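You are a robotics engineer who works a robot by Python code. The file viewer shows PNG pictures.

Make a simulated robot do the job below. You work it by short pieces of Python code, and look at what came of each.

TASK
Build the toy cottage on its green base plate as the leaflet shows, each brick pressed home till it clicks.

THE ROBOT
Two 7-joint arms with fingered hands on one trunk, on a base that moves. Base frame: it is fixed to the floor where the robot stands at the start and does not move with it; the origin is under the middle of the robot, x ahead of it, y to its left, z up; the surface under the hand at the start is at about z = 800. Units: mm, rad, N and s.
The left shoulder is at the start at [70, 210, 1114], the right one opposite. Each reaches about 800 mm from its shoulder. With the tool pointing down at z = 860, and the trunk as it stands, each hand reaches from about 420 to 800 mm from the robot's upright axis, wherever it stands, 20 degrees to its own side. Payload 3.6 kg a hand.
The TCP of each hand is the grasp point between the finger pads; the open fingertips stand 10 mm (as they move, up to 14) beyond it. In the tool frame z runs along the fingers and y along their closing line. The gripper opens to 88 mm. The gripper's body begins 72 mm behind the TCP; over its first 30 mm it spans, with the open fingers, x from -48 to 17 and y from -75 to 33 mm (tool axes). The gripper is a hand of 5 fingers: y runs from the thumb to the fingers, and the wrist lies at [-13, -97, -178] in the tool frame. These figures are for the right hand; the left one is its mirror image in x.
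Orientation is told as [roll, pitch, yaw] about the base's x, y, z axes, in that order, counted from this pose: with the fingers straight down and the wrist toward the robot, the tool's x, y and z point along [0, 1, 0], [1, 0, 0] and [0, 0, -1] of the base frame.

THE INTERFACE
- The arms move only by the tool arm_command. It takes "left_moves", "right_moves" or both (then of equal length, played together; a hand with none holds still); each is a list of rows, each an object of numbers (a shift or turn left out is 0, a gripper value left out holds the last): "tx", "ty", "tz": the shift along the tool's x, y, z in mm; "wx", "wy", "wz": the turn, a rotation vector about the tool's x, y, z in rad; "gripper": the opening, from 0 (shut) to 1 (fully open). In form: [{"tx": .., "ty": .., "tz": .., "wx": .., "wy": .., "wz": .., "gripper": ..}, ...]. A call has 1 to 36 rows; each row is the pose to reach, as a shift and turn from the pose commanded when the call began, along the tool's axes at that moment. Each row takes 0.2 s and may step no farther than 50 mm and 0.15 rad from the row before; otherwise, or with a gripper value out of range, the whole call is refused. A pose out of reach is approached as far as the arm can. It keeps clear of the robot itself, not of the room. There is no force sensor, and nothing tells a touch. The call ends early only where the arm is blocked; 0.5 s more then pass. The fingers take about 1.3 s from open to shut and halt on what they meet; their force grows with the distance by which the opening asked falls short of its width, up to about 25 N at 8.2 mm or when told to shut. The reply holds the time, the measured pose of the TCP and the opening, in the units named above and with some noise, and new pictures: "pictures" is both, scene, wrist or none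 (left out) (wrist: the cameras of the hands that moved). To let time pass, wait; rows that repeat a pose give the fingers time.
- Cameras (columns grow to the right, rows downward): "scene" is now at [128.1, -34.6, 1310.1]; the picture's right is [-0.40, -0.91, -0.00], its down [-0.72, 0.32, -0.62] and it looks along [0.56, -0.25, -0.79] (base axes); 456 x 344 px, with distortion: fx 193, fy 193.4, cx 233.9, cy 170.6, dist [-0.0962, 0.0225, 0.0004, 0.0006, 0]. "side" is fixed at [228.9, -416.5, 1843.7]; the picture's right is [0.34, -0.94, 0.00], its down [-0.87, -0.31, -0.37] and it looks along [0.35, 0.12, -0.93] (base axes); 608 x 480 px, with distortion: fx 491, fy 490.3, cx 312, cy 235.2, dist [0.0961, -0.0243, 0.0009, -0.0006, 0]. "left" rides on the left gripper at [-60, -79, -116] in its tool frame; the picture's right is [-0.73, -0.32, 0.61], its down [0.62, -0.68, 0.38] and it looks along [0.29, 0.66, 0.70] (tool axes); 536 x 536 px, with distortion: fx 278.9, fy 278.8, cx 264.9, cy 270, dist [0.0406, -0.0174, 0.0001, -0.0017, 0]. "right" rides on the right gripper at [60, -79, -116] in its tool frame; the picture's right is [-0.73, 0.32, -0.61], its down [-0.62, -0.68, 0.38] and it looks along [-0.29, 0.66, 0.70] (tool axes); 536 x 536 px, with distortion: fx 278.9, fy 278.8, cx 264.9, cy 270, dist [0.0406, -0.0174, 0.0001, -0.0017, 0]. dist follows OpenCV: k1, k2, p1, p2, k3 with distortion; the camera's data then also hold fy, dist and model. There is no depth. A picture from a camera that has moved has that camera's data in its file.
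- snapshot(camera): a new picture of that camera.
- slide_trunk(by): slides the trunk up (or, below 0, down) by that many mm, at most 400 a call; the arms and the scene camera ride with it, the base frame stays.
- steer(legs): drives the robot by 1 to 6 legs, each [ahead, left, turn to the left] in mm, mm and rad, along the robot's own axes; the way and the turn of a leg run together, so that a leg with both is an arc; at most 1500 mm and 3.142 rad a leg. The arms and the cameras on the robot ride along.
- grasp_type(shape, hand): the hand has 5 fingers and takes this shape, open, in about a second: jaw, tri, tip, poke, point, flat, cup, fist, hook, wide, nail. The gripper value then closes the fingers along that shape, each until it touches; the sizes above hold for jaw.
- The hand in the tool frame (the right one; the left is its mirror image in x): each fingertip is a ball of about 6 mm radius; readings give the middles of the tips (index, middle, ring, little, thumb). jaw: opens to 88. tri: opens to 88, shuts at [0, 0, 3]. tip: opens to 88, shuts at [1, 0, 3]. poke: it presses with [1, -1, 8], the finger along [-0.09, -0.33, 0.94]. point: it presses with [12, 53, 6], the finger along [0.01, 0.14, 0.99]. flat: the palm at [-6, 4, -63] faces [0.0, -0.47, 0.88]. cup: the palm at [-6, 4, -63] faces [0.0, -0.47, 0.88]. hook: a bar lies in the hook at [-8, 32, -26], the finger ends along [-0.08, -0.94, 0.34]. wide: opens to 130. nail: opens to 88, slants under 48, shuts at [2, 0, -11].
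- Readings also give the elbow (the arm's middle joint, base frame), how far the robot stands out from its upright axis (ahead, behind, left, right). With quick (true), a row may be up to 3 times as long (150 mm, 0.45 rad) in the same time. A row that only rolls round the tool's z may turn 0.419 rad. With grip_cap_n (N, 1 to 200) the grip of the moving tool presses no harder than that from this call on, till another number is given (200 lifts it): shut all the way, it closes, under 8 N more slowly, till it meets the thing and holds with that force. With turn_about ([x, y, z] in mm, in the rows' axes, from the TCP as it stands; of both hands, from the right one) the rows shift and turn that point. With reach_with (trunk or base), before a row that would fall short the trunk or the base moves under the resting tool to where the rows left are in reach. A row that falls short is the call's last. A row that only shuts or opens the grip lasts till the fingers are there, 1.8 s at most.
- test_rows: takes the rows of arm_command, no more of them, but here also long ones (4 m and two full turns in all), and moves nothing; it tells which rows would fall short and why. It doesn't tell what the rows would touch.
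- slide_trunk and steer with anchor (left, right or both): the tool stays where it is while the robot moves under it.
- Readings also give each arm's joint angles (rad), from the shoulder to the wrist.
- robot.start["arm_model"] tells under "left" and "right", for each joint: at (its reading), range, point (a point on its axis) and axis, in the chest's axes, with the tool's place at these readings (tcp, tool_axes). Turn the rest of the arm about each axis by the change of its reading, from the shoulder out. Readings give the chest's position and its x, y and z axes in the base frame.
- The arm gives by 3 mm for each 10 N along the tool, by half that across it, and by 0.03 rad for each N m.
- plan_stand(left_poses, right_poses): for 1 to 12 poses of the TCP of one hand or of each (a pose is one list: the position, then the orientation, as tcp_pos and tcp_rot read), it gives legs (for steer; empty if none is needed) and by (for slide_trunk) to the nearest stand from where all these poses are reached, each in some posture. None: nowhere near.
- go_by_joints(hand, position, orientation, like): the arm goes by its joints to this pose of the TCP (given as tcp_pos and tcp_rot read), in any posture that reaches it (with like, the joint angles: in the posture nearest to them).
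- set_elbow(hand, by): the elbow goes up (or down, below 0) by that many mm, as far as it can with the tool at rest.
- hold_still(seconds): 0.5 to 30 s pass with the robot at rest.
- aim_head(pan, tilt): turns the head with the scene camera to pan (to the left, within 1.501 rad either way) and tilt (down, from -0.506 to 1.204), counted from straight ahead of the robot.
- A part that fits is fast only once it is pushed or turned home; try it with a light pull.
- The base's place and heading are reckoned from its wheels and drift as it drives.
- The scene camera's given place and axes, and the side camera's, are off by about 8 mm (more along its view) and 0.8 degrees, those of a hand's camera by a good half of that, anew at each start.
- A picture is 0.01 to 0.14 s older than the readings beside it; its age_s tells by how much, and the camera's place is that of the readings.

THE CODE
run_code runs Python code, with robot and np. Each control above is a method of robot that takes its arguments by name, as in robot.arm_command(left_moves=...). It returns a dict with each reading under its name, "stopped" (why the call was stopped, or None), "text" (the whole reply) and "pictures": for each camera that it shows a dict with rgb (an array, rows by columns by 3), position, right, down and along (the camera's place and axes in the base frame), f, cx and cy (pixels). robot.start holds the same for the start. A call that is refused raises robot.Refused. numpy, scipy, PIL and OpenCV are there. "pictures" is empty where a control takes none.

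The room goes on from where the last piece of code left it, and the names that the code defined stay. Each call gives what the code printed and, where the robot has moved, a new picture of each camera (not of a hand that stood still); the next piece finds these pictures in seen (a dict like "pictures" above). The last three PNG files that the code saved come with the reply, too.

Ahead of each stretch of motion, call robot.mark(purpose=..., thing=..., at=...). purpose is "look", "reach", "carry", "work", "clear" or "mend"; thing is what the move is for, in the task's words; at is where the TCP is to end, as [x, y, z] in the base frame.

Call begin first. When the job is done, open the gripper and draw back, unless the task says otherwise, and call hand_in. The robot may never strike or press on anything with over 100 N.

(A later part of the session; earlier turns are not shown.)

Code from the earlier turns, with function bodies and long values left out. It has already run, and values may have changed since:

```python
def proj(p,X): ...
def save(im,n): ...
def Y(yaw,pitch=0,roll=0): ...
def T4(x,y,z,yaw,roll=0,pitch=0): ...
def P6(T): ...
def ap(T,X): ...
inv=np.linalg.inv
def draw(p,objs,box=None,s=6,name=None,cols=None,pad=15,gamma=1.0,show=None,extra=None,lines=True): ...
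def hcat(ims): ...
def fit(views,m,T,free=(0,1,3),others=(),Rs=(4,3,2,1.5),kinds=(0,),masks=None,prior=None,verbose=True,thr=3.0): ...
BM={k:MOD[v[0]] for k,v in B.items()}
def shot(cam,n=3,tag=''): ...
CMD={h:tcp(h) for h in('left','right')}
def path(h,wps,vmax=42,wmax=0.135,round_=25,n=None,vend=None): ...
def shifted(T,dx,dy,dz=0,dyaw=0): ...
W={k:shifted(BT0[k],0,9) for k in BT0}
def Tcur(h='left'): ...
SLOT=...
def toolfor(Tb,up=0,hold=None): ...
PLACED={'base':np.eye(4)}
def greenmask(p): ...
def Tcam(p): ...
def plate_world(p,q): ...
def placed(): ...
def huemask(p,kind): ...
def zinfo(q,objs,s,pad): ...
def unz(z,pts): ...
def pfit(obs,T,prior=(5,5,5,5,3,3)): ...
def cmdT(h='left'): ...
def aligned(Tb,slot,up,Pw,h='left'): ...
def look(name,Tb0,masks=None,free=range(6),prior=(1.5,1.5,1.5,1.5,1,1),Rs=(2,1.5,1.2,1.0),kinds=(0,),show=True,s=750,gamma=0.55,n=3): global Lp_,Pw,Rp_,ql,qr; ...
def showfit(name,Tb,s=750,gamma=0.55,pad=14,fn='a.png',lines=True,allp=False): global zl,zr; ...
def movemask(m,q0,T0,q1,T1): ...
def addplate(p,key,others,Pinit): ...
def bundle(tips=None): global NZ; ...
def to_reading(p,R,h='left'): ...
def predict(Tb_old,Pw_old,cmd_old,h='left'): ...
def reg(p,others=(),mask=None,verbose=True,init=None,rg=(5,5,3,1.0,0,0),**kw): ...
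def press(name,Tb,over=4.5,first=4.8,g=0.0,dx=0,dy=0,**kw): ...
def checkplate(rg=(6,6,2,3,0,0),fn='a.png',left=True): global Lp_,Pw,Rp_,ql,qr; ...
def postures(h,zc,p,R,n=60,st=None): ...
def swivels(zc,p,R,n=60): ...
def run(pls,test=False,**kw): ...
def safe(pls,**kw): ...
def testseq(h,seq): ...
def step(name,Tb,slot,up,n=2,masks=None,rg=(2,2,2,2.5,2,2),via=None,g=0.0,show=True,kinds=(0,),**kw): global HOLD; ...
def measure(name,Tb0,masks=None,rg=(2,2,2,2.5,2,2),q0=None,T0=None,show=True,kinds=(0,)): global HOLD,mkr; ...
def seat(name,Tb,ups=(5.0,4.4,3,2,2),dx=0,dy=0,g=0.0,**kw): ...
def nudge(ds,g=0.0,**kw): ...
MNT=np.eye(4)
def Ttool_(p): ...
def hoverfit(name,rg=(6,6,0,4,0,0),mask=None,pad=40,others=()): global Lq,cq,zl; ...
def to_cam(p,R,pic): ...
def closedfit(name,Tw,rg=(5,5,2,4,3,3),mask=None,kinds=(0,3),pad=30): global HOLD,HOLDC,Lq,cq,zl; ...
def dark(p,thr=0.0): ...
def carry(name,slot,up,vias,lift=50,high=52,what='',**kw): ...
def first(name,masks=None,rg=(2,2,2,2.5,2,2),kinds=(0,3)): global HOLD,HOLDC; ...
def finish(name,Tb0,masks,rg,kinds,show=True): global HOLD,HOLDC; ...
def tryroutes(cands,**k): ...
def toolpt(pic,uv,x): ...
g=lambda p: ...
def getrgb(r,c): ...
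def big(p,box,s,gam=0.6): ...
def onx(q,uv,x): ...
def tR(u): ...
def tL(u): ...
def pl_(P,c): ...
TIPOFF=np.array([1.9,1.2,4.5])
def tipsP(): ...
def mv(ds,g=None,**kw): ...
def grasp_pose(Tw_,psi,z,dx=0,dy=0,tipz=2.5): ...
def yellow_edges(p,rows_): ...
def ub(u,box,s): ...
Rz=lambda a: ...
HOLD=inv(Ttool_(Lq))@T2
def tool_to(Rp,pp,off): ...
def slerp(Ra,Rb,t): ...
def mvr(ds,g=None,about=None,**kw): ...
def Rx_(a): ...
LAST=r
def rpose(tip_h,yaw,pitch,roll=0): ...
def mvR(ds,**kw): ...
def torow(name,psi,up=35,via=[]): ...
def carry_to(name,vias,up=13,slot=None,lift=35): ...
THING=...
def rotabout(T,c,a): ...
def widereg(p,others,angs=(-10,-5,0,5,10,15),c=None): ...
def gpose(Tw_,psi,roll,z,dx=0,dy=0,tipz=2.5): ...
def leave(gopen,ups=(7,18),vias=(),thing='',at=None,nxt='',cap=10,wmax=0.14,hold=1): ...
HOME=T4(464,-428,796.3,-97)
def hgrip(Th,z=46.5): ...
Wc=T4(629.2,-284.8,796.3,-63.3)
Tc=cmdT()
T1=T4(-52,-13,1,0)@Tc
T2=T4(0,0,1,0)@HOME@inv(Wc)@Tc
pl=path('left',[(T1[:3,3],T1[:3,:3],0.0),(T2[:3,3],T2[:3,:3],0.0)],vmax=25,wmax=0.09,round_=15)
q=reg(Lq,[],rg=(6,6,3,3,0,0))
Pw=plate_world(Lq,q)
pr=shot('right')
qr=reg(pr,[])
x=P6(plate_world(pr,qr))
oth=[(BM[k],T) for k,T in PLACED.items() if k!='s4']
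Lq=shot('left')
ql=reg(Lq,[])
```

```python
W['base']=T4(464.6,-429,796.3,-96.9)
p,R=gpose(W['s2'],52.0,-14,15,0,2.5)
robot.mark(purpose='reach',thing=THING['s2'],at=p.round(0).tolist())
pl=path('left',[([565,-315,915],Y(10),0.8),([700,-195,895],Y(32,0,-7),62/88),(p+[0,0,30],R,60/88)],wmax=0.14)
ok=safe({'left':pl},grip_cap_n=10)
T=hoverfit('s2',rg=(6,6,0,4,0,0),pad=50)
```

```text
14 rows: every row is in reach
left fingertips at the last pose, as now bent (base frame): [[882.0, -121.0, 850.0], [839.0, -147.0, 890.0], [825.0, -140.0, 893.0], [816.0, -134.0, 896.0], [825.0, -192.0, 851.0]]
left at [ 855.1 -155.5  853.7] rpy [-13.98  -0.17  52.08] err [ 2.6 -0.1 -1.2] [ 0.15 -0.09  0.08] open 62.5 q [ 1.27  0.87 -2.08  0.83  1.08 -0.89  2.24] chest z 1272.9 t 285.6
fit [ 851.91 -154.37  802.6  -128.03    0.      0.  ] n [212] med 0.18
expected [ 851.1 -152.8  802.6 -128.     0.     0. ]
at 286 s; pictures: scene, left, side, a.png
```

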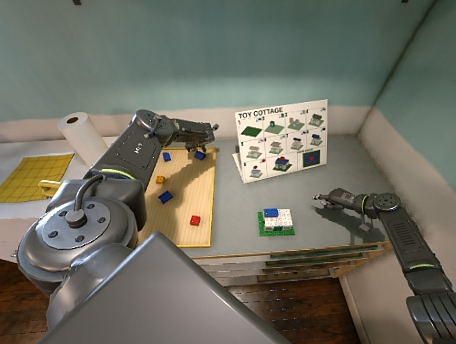

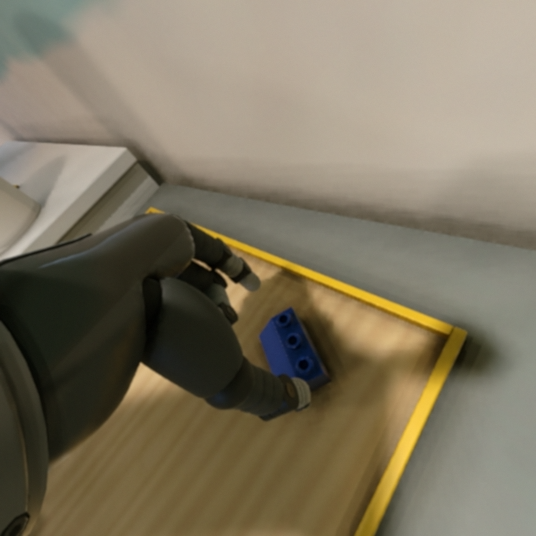

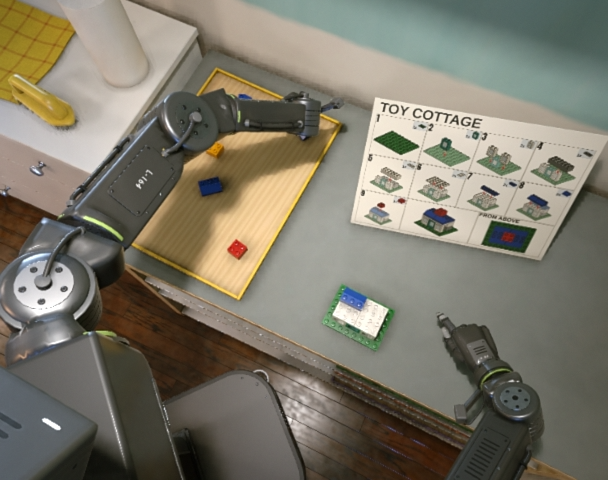

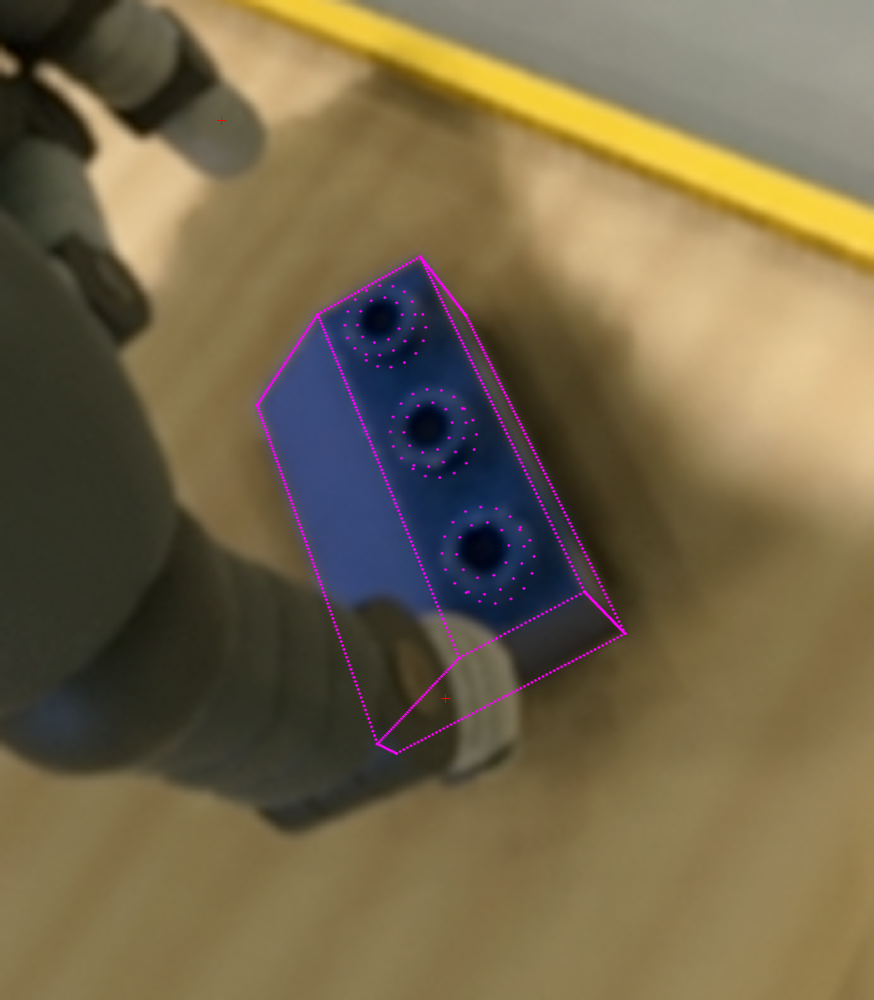

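```python
W['s2']=T
p,R=gpose(T,P6(T)[3]+180,-14,13.0,0,9.8,tipz=2.5)
pc,Rc_=to_cam(p,R,Lq)
pl=path('left',[(pc+[0,0,16],Rc_,59/88),(pc,Rc_,59/88)],n=4,round_=5)
ok=safe({'left':pl+[(pc,Rc_,59/88),(pc,Rc_,0.0)]},grip_cap_n=9)
if ok:
    T2=closedfit('s2',T,rg=(4,4,2,4,4,3),pad=45)
    print('true tips',ap(inv(HOLD),np.array(LAST['left_fingertips'])+TIPOFF)[[0,4]].round(1))
```

```text
6 rows: every row is in reach
left fingertips at the last pose, as now bent (base frame): [[881.0, -133.0, 819.0], [843.0, -154.0, 859.0], [829.0, -147.0, 862.0], [821.0, -141.0, 866.0], [836.0, -191.0, 820.0]]
left at [ 858.6 -160.3  823.6] rpy [-13.98  -0.17  52.08] err [ 2.   1.5 -0.7] [ 0.14 -0.21  0.19] open 41.7 q [ 1.15  0.75 -2.03  0.61  1.14 -0.82  2.17] chest z 1272.9 t 289.2
fit [ 851.26 -150.84  801.26 -130.1     0.65    1.67] n [165] med 0.18
tips in brick frame [[-24.3, 11.2, 18.4], [5.0, -7.8, 67.9], [8.9, -22.2, 69.4], [7.4, -33.3, 72.4], [31.4, 10.8, 19.8]]
true tips [[-25.3  10.3  13.5]
 [ 30.3  10.   15. ]]
at 289 s; pictures: scene, left, side, a.png
```

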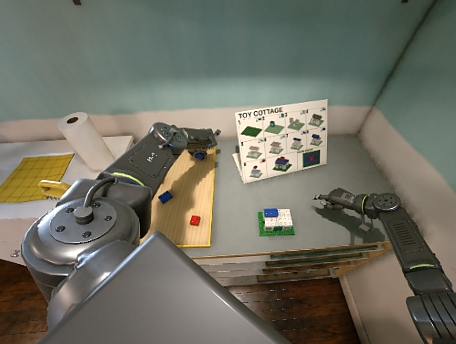

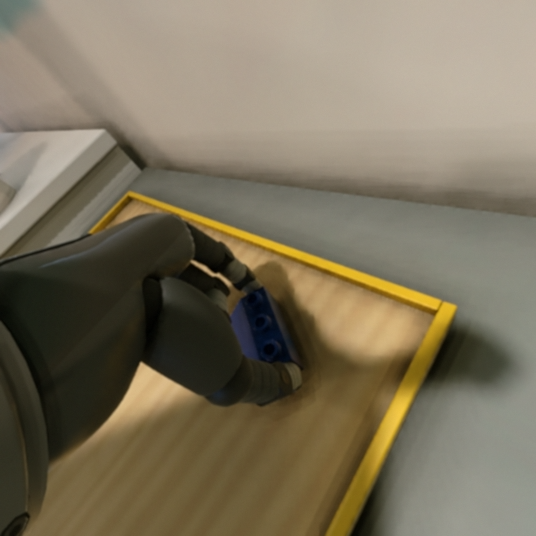

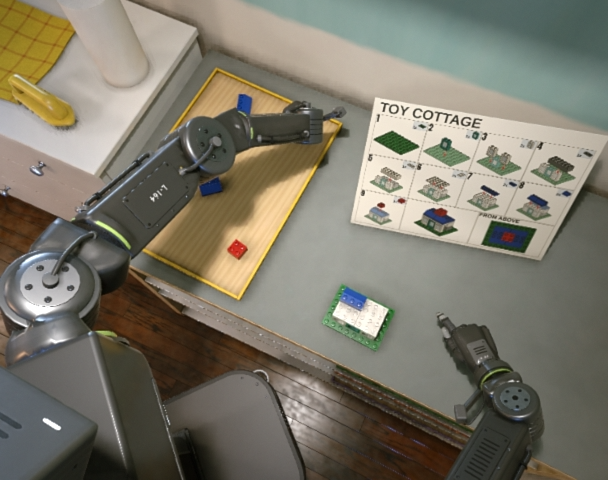

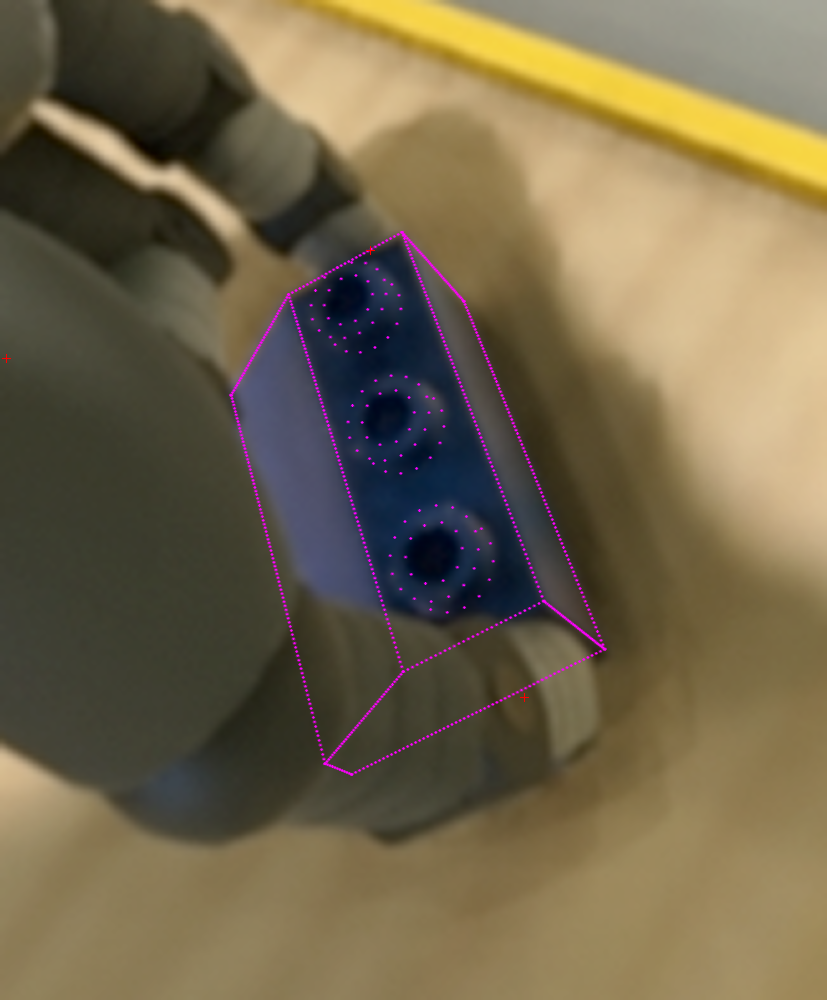

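```python
def carry_to(name,vias,up=13,slot=None,lift=35,over=16):
    slot=SLOT[name] if slot is None else slot
    p1,R1=toolfor(W['base']@slot,up)
    p0,R0_=CMD['left']
    robot.mark(purpose='carry',thing=THING[name],at=(p1-[0,0,up]).round(0).tolist())
    pl0=[(p0+[0,0,7],R0_,0.0)]
    sv=CMD['left']; CMD['left']=pl0[-1][:2]
    pl=path('left',[(p0+[0,0,lift],R0_,0.0)]+[(v,R,0.0) for v,R in vias]+[(p1+[0,0,over],R1,0.0),(p1+[0,0,2],R1,0.0)],wmax=0.135,vmax=40,round_=18)
    CMD['left']=sv
    return safe({'left':pl0+pl})
ok=carry_to('s2',[([700,-195,900],Y(5,0,-14)),([555,-330,925],Y(-58,0,-14))],up=14,slot=shifted(SLOT['s2'],6,-16),over=32)
Tb=first('s2',rg=(3,3,3,3,3,3))
print(P6(Tb).round(2)); print(tipsP()[[0,4]].round(1), ap(inv(Tb),tipsP()[[0,4]]).round(1))
```

```text
23 rows: every row is in reach
left fingertips at the last pose, as now bent (base frame): [[449.0, -482.0, 878.0], [471.0, -455.0, 927.0], [486.0, -453.0, 929.0], [497.0, -455.0, 932.0], [456.0, -427.0, 880.0]]
left at [ 452.6 -455.2  881.4] rpy [-13.29   1.78 -94.25] err [ 1.4 -0.4 -4.4] [ 0.29 -0.06  0.32] open 41.4 q [ 1.45  0.69 -2.13  1.67  1.57 -0.3   0.13] chest z 1278.0 t 295.1
reg left [-0.02  0.02  0.01 -0.   -0.    0.01] n 887 med 0.33
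reg right [ 0.  0.  0.  0.  0. -0.] n 1422 med 0.2
plate [ 465.2  -430.15  797.69  -96.6     0.25    0.33] [ 464.65 -428.63  797.32  -96.9     0.28   -0.02]
rigid [  30.24    1.87   61.84 -179.91    0.17    0.01]
fit [  26.81    0.56   65.6  -178.2    -0.1    -2.13] n [187, 190] med 0.21
tips [[-1.3, 27.1, 3.6], [6.5, -1.7, -48.9], [-0.5, -27.6, 3.0]] reg tilt [0.25 0.33]
split 583
[  26.81    0.56   65.6  -178.2    -0.1    -2.13]
[[55.6 -8.4 75.4]
 [ 0.9 -9.7 77.2]] [[-28.1   9.8  10.9]
 [ 26.6   9.5  10.6]]
at 295 s; pictures: scene, left, side, a.png
```

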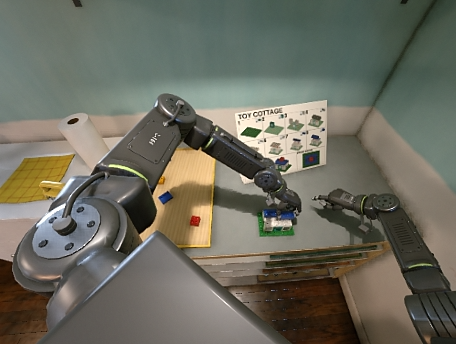

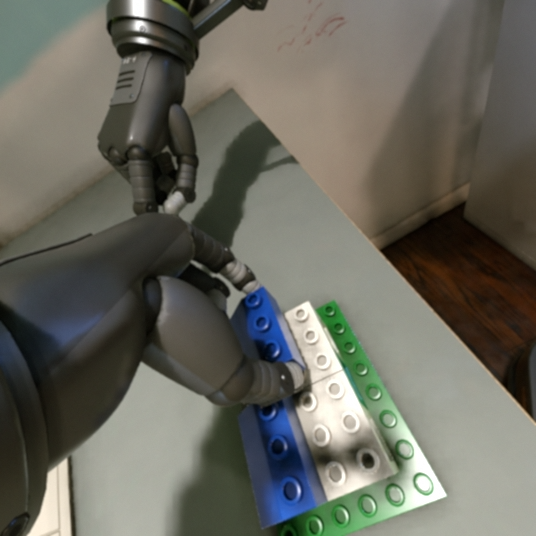

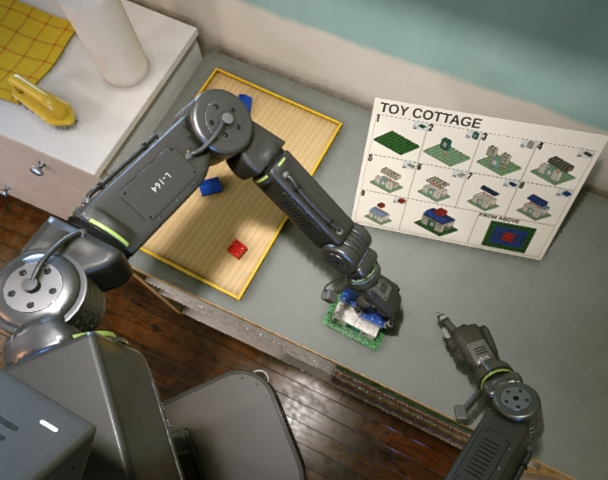

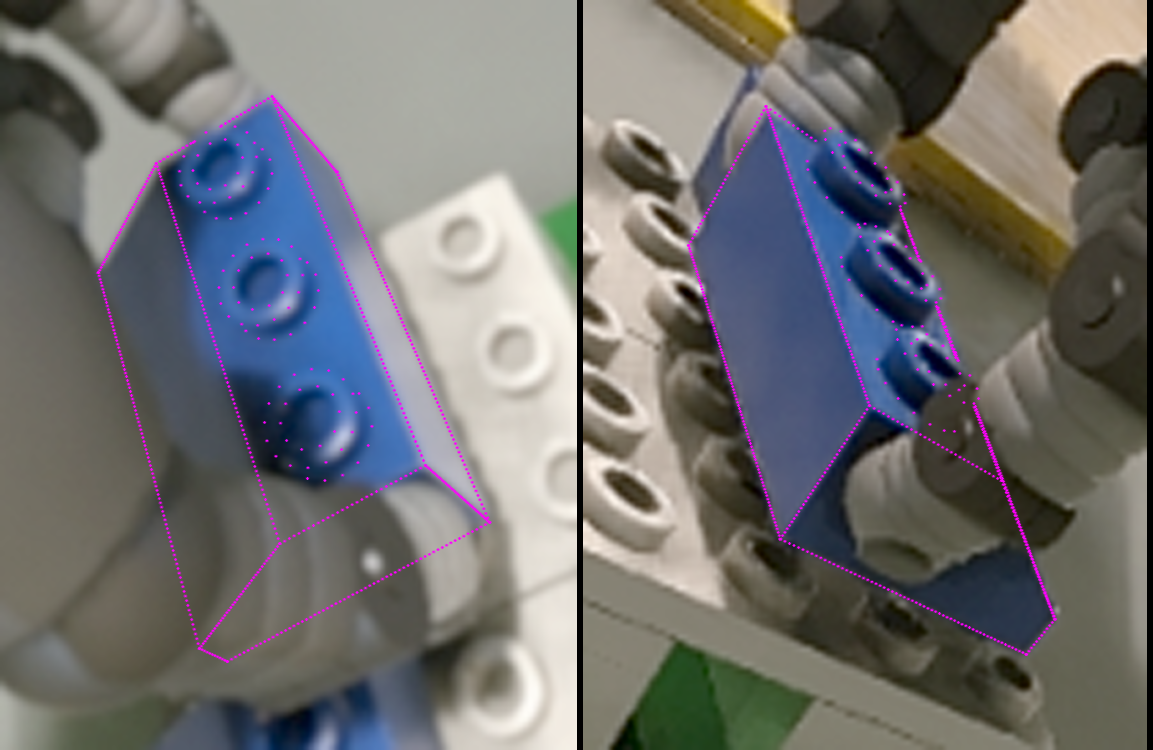

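```python
sl=shifted(SLOT['s2'],1.0,-14.6)
pl=[(*aligned(Tb,shifted(sl,0.8,-0.4),10.5,Pw),0.0),(*aligned(Tb,sl,6.5,Pw),0.0),(*aligned(Tb,sl,4.3,Pw),0.0)]
ok=safe({'left':pl})
Tb=measure('s2',shifted(sl,0,0,4.3),kinds=(0,3))
print(P6(Tb).round(2)); print(tipsP()[[0,4]].round(1))
```

```text
3 rows: every row is in reach
left fingertips at the last pose, as now bent (base frame): [[450.0, -479.0, 869.0], [473.0, -452.0, 918.0], [489.0, -452.0, 920.0], [499.0, -452.0, 923.0], [457.0, -424.0, 869.0]]
left at [ 452.9 -452.5  871.5] rpy [-13.64  -0.17 -96.31] err [ 0.3 -0.6 -4.1] [0.49 0.14 0.07] open 41.4 q [ 1.38  0.71 -2.09  1.64  1.68 -0.29 -0.07] chest z 1278.0 t 296.3
reg left [ 0.03  0.14 -0.04 -0.04  0.01  0.01] n 999 med 0.39
reg right [ 0.01 -0.02  0.02  0.    0.01 -0.  ] n 1440 med 0.2
plate [ 464.2  -428.38  797.07  -96.75    0.26    0.48] [ 464.62 -428.75  797.38  -96.89    0.28   -0.02]
fit [ 24.47   0.69  55.02 179.98   1.19   0.47] n [184, 202] med 0.25
by rigid hold [ 25.    0.6  56.1 179.8   0.3  -0. ] tips [[-1.3, 27.1, 3.6], [6.5, -1.7, -48.9], [-0.5, -27.6, 3.0]]
split 625
[ 24.47   0.69  55.02 179.98   1.19   0.47]
[[52.3 -8.9 66.4]
 [-2.4 -8.4 66.1]]
at 296 s; pictures: scene, left, side, a.png
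```

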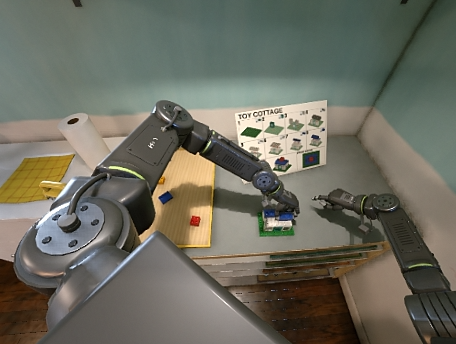

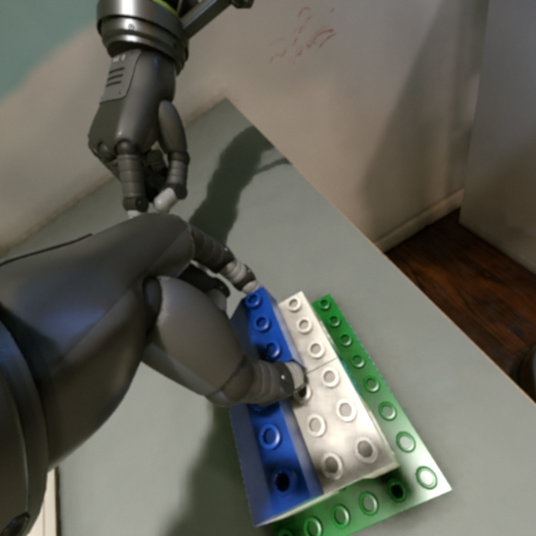

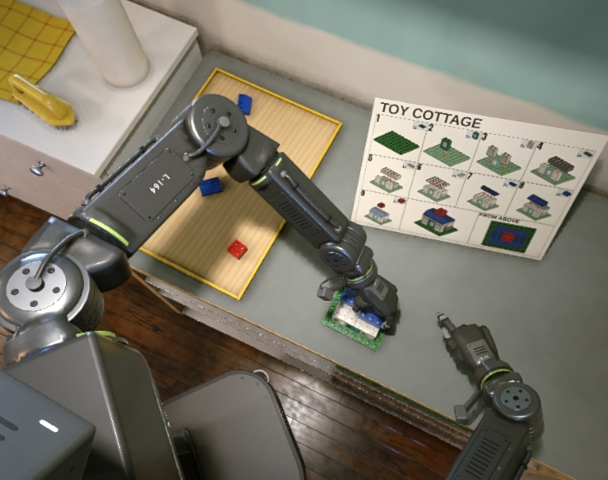

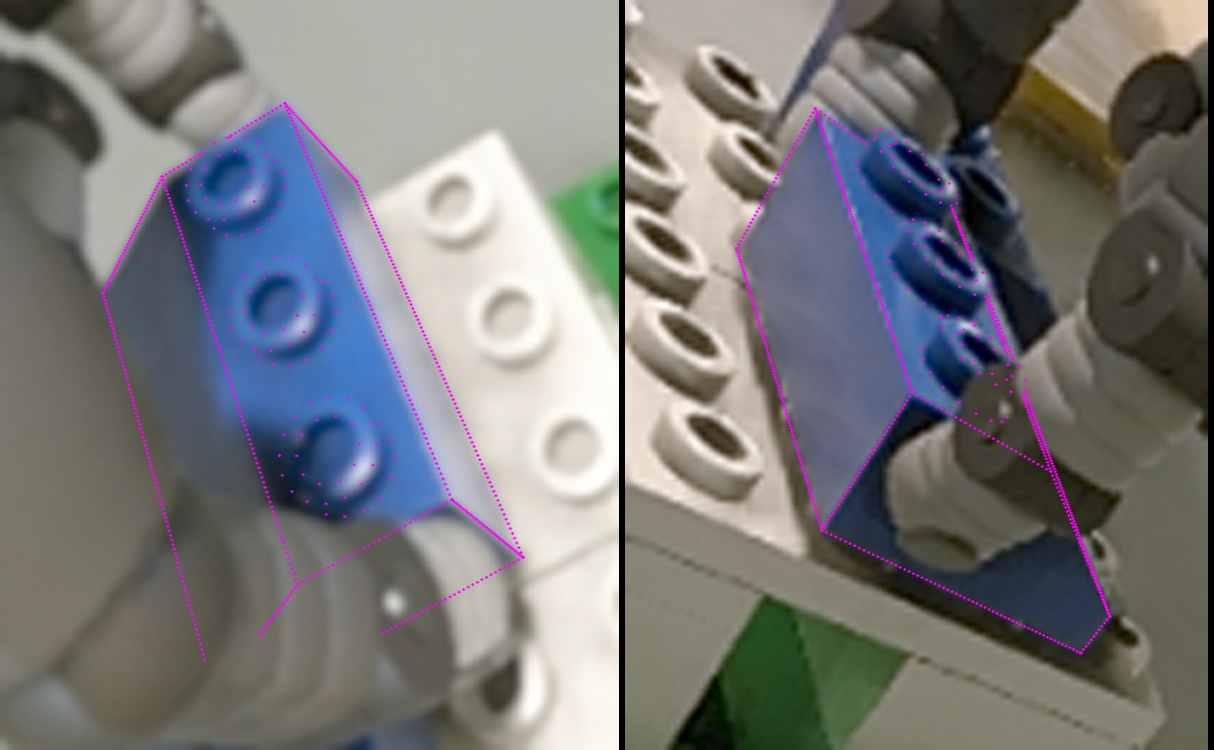

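```python
ok=mv([(0.9,0.9,0.7),(0.9,0.9,0.6)],g=[0.0,57/88])
robot.mark(purpose='reach',thing=THING['s2'],at=(CMD['left'][0]+[0,0,14]).round(0).tolist())
ok=mv([(0,-0.5,8),(0,0,19)],g=57/88)
Tb=measure('s2',T4(25.3,1.5,55.2,180),rg=(2,2,1,3,2,2),kinds=(0,3))
print(P6(Tb).round(2)); print(tipsP()[[0,4]].round(1))
```

```text
2 rows: every row is in reach
left fingertips at the last pose, as now bent (base frame): [[450.0, -480.0, 869.0], [474.0, -453.0, 919.0], [490.0, -453.0, 921.0], [500.0, -453.0, 924.0], [458.0, -425.0, 870.0]]
left at [ 455.5 -453.9  871.9] rpy [-13.64  -0.17 -96.31] err [ 2.2 -1.  -4.3] [0.49 0.14 0.07] open 61.1 q [ 1.38  0.71 -2.08  1.64  1.69 -0.29 -0.07] chest z 1278.0 t 298.0
2 rows: every row is in reach
left fingertips at the last pose, as now bent (base frame): [[451.0, -487.0, 888.0], [471.0, -452.0, 929.0], [486.0, -451.0, 933.0], [497.0, -451.0, 936.0], [458.0, -418.0, 889.0]]
left at [ 455.  -454.3  890.8] rpy [-13.52  -0.17 -96.2 ] err [ 1.8 -1.3 -4.4] [0.48 0.02 0.18] open 61.1 q [ 1.45  0.72 -2.11  1.69  1.68 -0.3  -0.02] chest z 1275.5 t 298.9
reg left [ 0.01  0.07 -0.   -0.02  0.    0.01] n 1038 med 0.38
reg right [ 0.01 -0.    0.01  0.    0.    0.  ] n 1531 med 0.2
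plate [ 464.1  -429.71  796.78  -96.69    0.28    0.26] [ 464.67 -428.65  797.36  -96.87    0.27   -0.01]
fit [  25.16    1.85   55.23 -180.01    0.66   -0.01] n [187, 203] med 0.25
by rigid hold [  24.8    3.1   74.5 -180.     1.1    0.3] tips [[-0.1, 33.9, 4.9], [6.6, -3.8, -39.1], [-0.3, -35.6, 3.6]]
split 612
[ 25.16   1.85  55.23 179.99   0.66  -0.01]
[[61.3 -7.3 84. ]
 [-8.2 -7.7 84.7]]
at 299 s; pictures: scene, left, side, a.png
```

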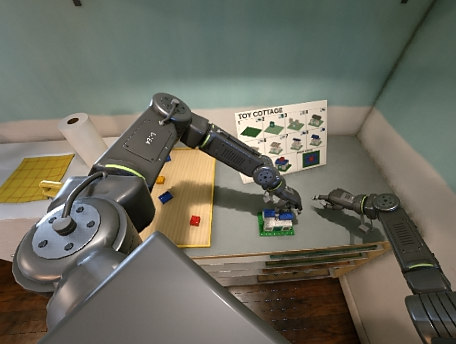

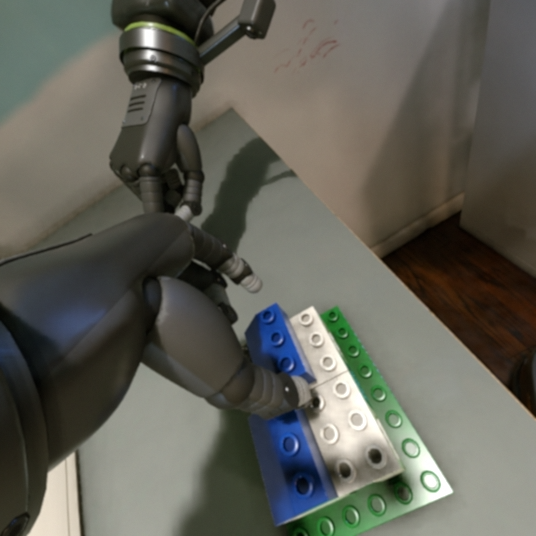

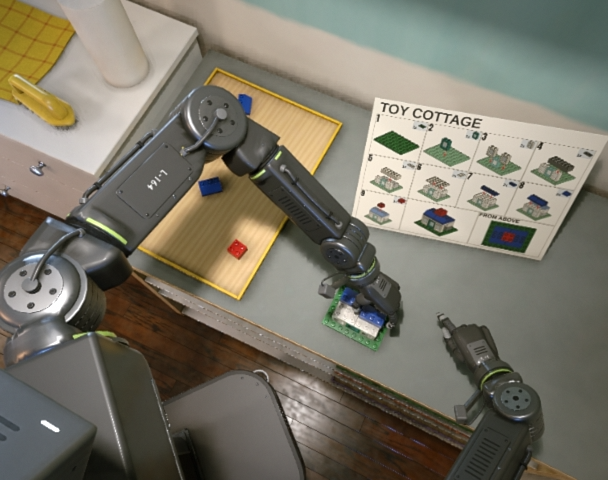

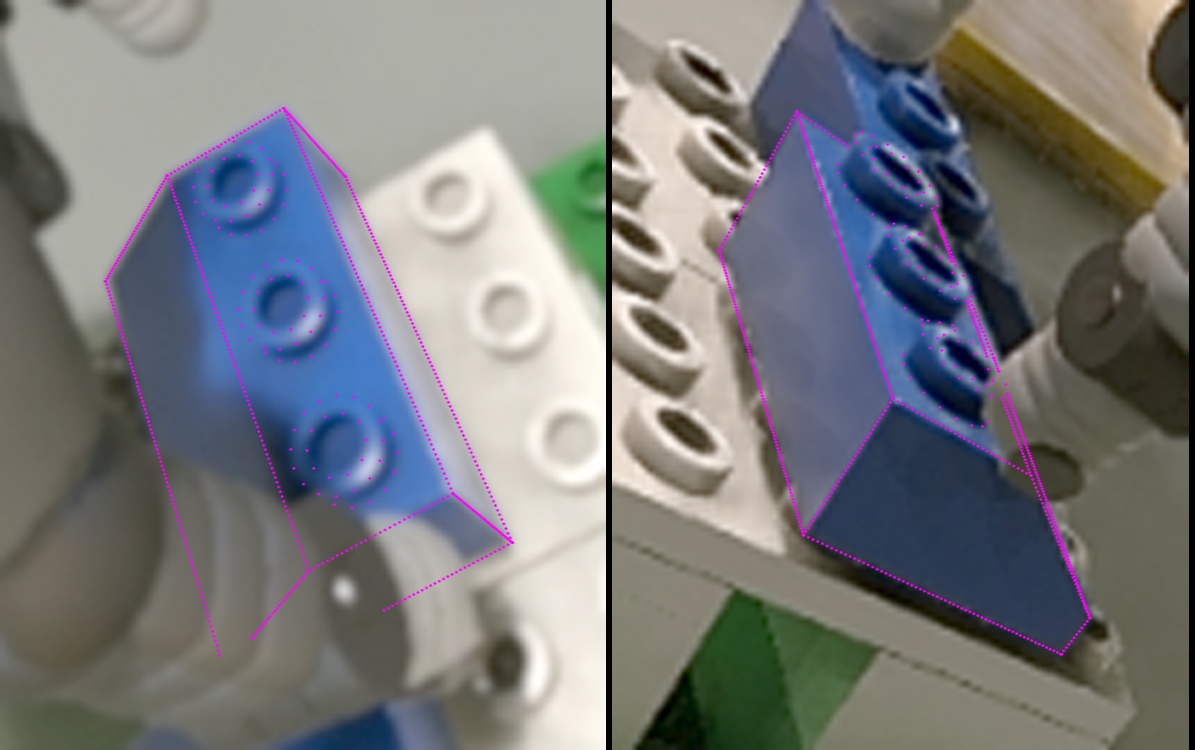

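```python
off=TIPOFF+np.array([-0.7,-1.0,2.6])
p,R=tool_to(Y(2.0),[25.2,-1.2,87.0],off)
p0,R0_=CMD['left']
pl=path('left',[(p0+[0,0,6],R0_,48/88),(p+[0,0,2],R,12/88),(p,R,3.5/88)],n=6,round_=0)
ok=safe({'left':pl+[(p,R,3.5/88)]},grip_cap_n=3)
Tb=measure('s2',Tb,rg=(2,2,1,3,2,2),kinds=(0,3))
print(P6(Tb).round(2)); print(tipsP()[[0,4]].round(1), ap(inv(Tb),tipsP()[[0,4]]).round(1)); print(P6(Tcam(ql)@inv(MNT)).round(1))
```

```text
7 rows: every row is in reach
left fingertips at the last pose, as now bent (base frame): [[456.0, -487.0, 888.0], [466.0, -451.0, 932.0], [480.0, -449.0, 940.0], [489.0, -449.0, 945.0], [462.0, -417.0, 889.0]]
left at [ 459.6 -452.7  892.6] rpy [  0.17   0.   -94.54] err [ 2.9 -0.3 -3.2] [0.13 0.03 0.36] open 6.6 q [ 1.4   0.75 -2.02  1.84  0.82 -0.48  0.66] chest z 1275.6 t 300.9
reg left [-0.02  0.    0.01  0.   -0.01  0.  ] n 1227 med 0.34
reg right [-0.01 -0.    0.02  0.    0.   -0.  ] n 1501 med 0.2
plate [ 464.25 -429.06  798.75  -97.02    0.19   -0.43] [ 464.59 -428.76  797.45  -96.9     0.29   -0.01]
fit [ 25.52   1.86  55.65 179.9    0.35  -0.57] n [169, 223] med 0.27
by rigid hold [  23.6   15.2   57.7 -177.9  -13.1   -1. ] tips [[-1.7, 4.8, 2.6], [7.2, -2.9, -41.0], [-0.6, -8.7, 2.0]]
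split 610
[ 25.52   1.86  55.65 179.9    0.35  -0.57]
[[31.7 -3.3 87. ]
 [18.2 -2.7 87.7]] [[-5.9  5.3 31.4]
 [ 7.7  4.8 32. ]]
[  25.8   -3.7   94.2   92.4 -179.5   -0.1]
at 301 s; pictures: scene, left, side, a.png
```

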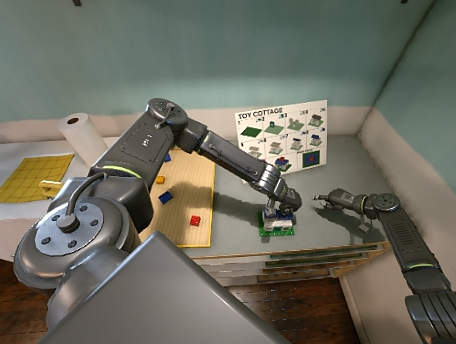

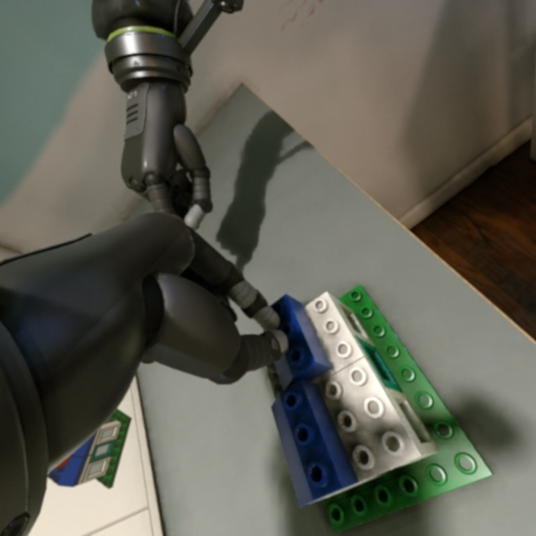

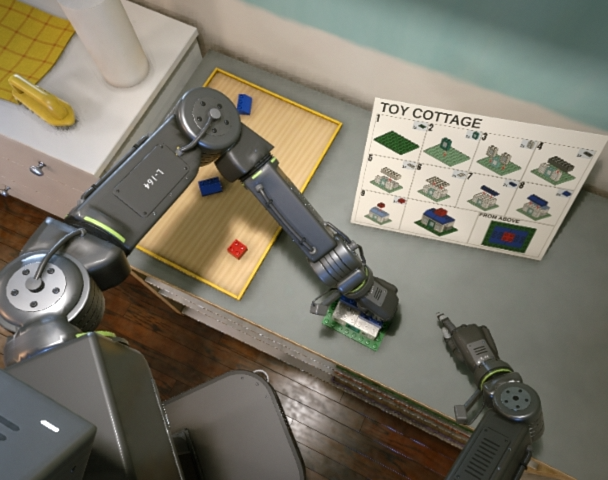

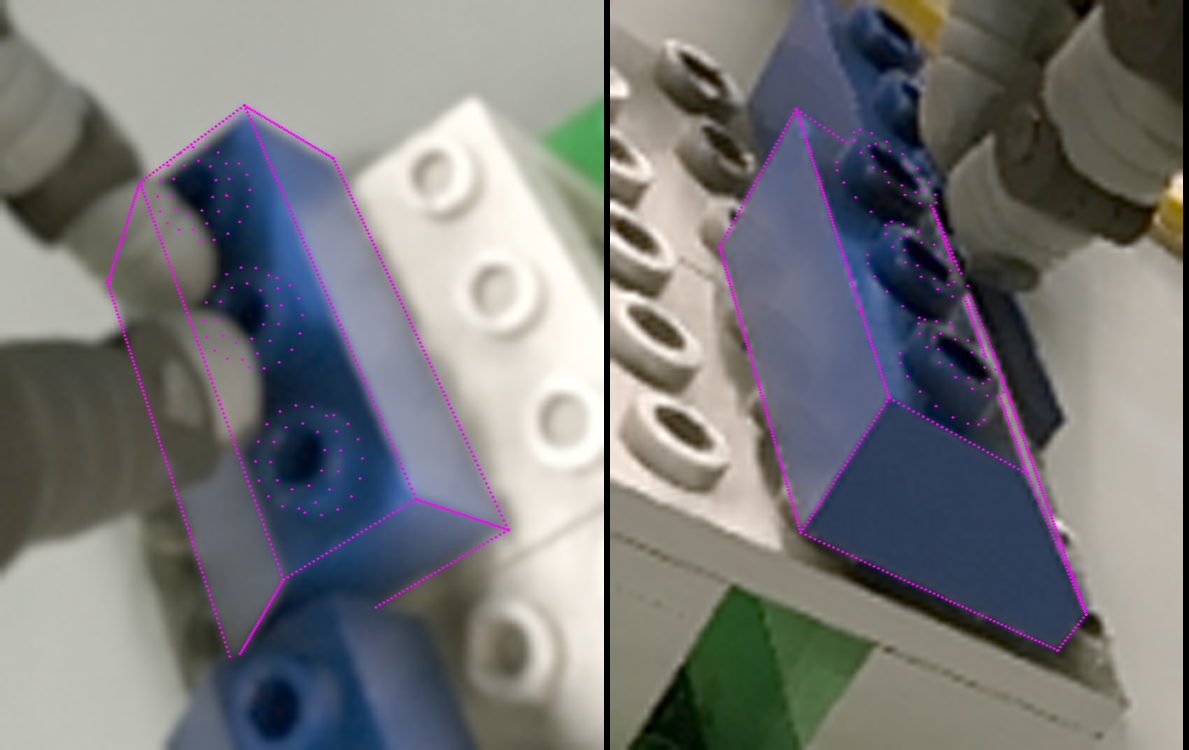

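```python
robot.mark(purpose='work',thing=THING['s2'],at=(CMD['left'][0]+Pw[:3,:3]@np.array([-1,15.5,-6])).round(0).tolist())
ok=mv([(0.2,1.6,-2.5),(0.2,1.6,-5.0),(0.2,1.6,-6.0),(0.1,3.5,-6.0),(-0.1,6.5,-6.0),(-0.4,9.5,-6.0),(-0.5,11.6,-6.0)],g=6.6/88)
Tb=measure('s2',T4(24.6,11,55.2,180),rg=(2,5,1,4,2,2),kinds=(0,3))
print(P6(Tb).round(2)); print(tipsP()[[0,4]].round(1), ap(inv(Tb),tipsP()[[0,4]]).round(1)); print(P6(Tcam(ql)@inv(MNT)).round(1))
```

```text
7 rows: every row is in reach
left fingertips at the last pose, as now bent (base frame): [[468.0, -458.0, 883.0], [477.0, -452.0, 927.0], [491.0, -450.0, 934.0], [501.0, -450.0, 940.0], [471.0, -445.0, 884.0]]
left at [ 470.  -454.5  885.5] rpy [  0.17   0.   -94.54] err [ 1.7 -1.1 -4.4] [0.13 0.03 0.36] open 6.5 q [ 1.4   0.75 -2.05  1.79  0.86 -0.44  0.62] chest z 1275.5 t 302.9
reg left [-0.18  0.05  0.12  0.01 -0.06  0.05] n 1184 med 0.31
reg right [-0.    0.01  0.02 -0.    0.   -0.  ] n 1497 med 0.21
plate [ 464.48 -429.25  798.77  -96.98    0.62   -0.67] [ 464.64 -428.76  797.31  -96.86    0.24   -0.03]
fit [ 24.06   1.94  55.3  179.74  -0.15  -0.2 ] n [164, 231] med 0.25
by rigid hold [ 26.   12.5  48.3 179.8   0.8  -0.8] tips [[-0.9, 8.8, 3.5], [6.7, -3.0, -39.7], [-0.5, -9.8, 1.9]]
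split 630
[ 24.06   1.94  55.3  179.74  -0.15  -0.2 ]
[[35.   9.3 78.9]
 [16.4  8.9 80.7]] [[-10.9  -7.5  23.6]
 [  7.7  -7.   25.4]]
[  25.2    7.9   87.    92.5 -179.2    0.4]
at 303 s; pictures: scene, left, side, a.png
```

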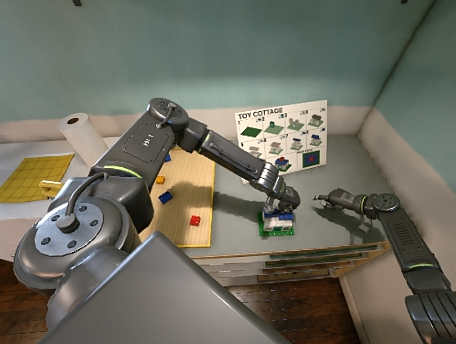

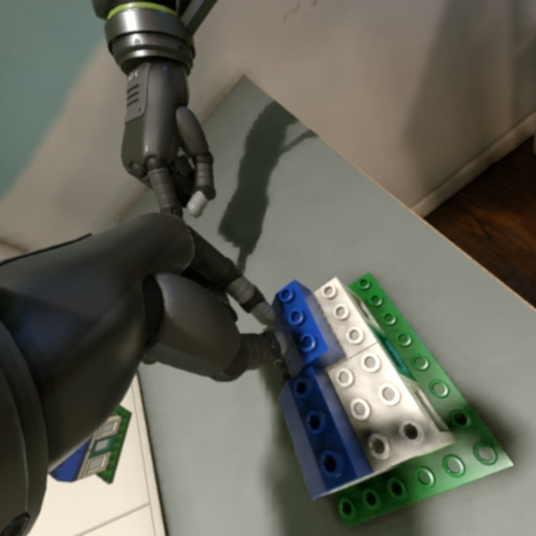

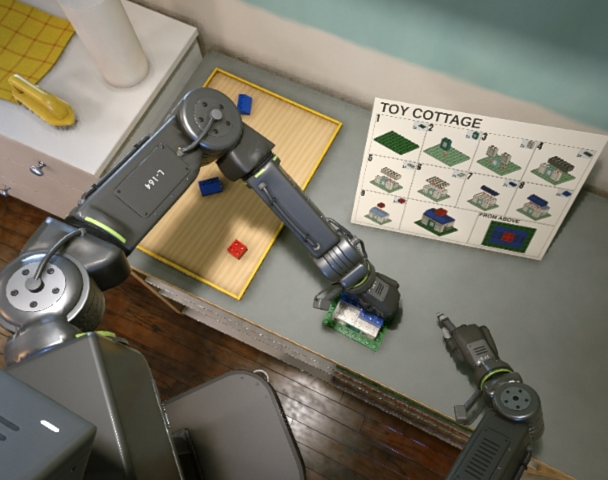

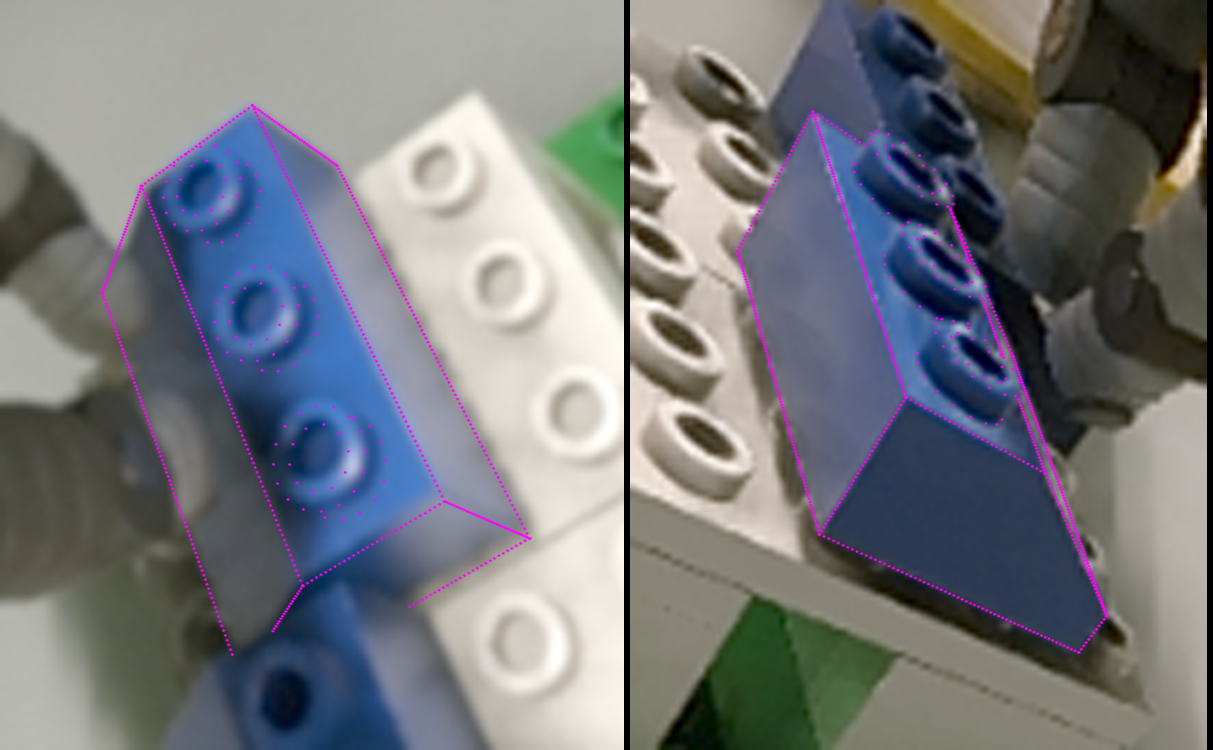

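```python
robot.mark(purpose='work',thing=THING['s2'],at=(CMD['left'][0]+Pw[:3,:3]@np.array([-1.5,-19,-12])).round(0).tolist())
g1=18/88
ok=mv([(-0.3,-1,7),(-0.8,-12,10,0.5),(-1.4,-28,9,1),(-1.5,-33.5,1,1),(-1.5,-33.5,-9,1),(-1.5,-31.5,-11.5,1),(-1.5,-28,-11.5,1),(-1.5,-24,-11.5,1),(-1.5,-20.5,-11.5,1)],g=[10/88,14/88,g1,g1,g1,g1,g1,g1,g1])
Tb=measure('s2',T4(24.1,10.5,55.2,180),rg=(2,5,1,4,2,2),kinds=(0,3))
print(P6(Tb).round(2)); print(tipsP()[[0,4]].round(1), ap(inv(Tb),tipsP()[[0,4]]).round(1)); print(P6(Tcam(ql)@inv(MNT)).round(1))
```

```text
9 rows: every row is in reach
left fingertips at the last pose, as now bent (base frame): [[449.0, -459.0, 872.0], [457.0, -448.0, 915.0], [471.0, -446.0, 921.0], [481.0, -445.0, 927.0], [451.0, -440.0, 873.0]]
left at [ 450.1 -451.3  875.1] rpy [  0.17  -0.06 -93.56] err [ 1.9 -1.7 -3. ] [0.07 0.03 0.34] open 17.9 q [ 1.32  0.74 -1.99  1.83  0.71 -0.5   0.73] chest z 1278.7 t 305.1
reg left [ 0.02  0.   -0.01 -0.    0.01 -0.  ] n 1239 med 0.34
reg right [ 0.05 -0.01  0.03  0.01  0.02 -0.01] n 1391 med 0.19
plate [ 468.93 -429.09  797.63  -95.35   -0.06    0.39] [ 468.67 -428.97  797.24  -95.5     0.28   -0.01]
fit [ 23.95   4.7   56.13 180.19   4.03   0.24] n [84, 151] med 0.26
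by rigid hold [ 22.5 -23.9  46.5 179.1  -0.8   0.9] tips [[-1.2, 15.1, 3.0], [6.7, -3.0, -39.7], [0.0, -15.6, 1.8]]
split 576
[  23.95    4.7    56.13 -179.81    4.03    0.24]
[[ 38.3 -16.7  70.4]
 [  7.6 -16.4  71.4]] [[-14.3  22.4  12.7]
 [ 16.4  22.1  13.8]]
[ 22.  -17.9  77.8  91.8 179.7  -0.2]
at 305 s; pictures: scene, left, side, a.png
```

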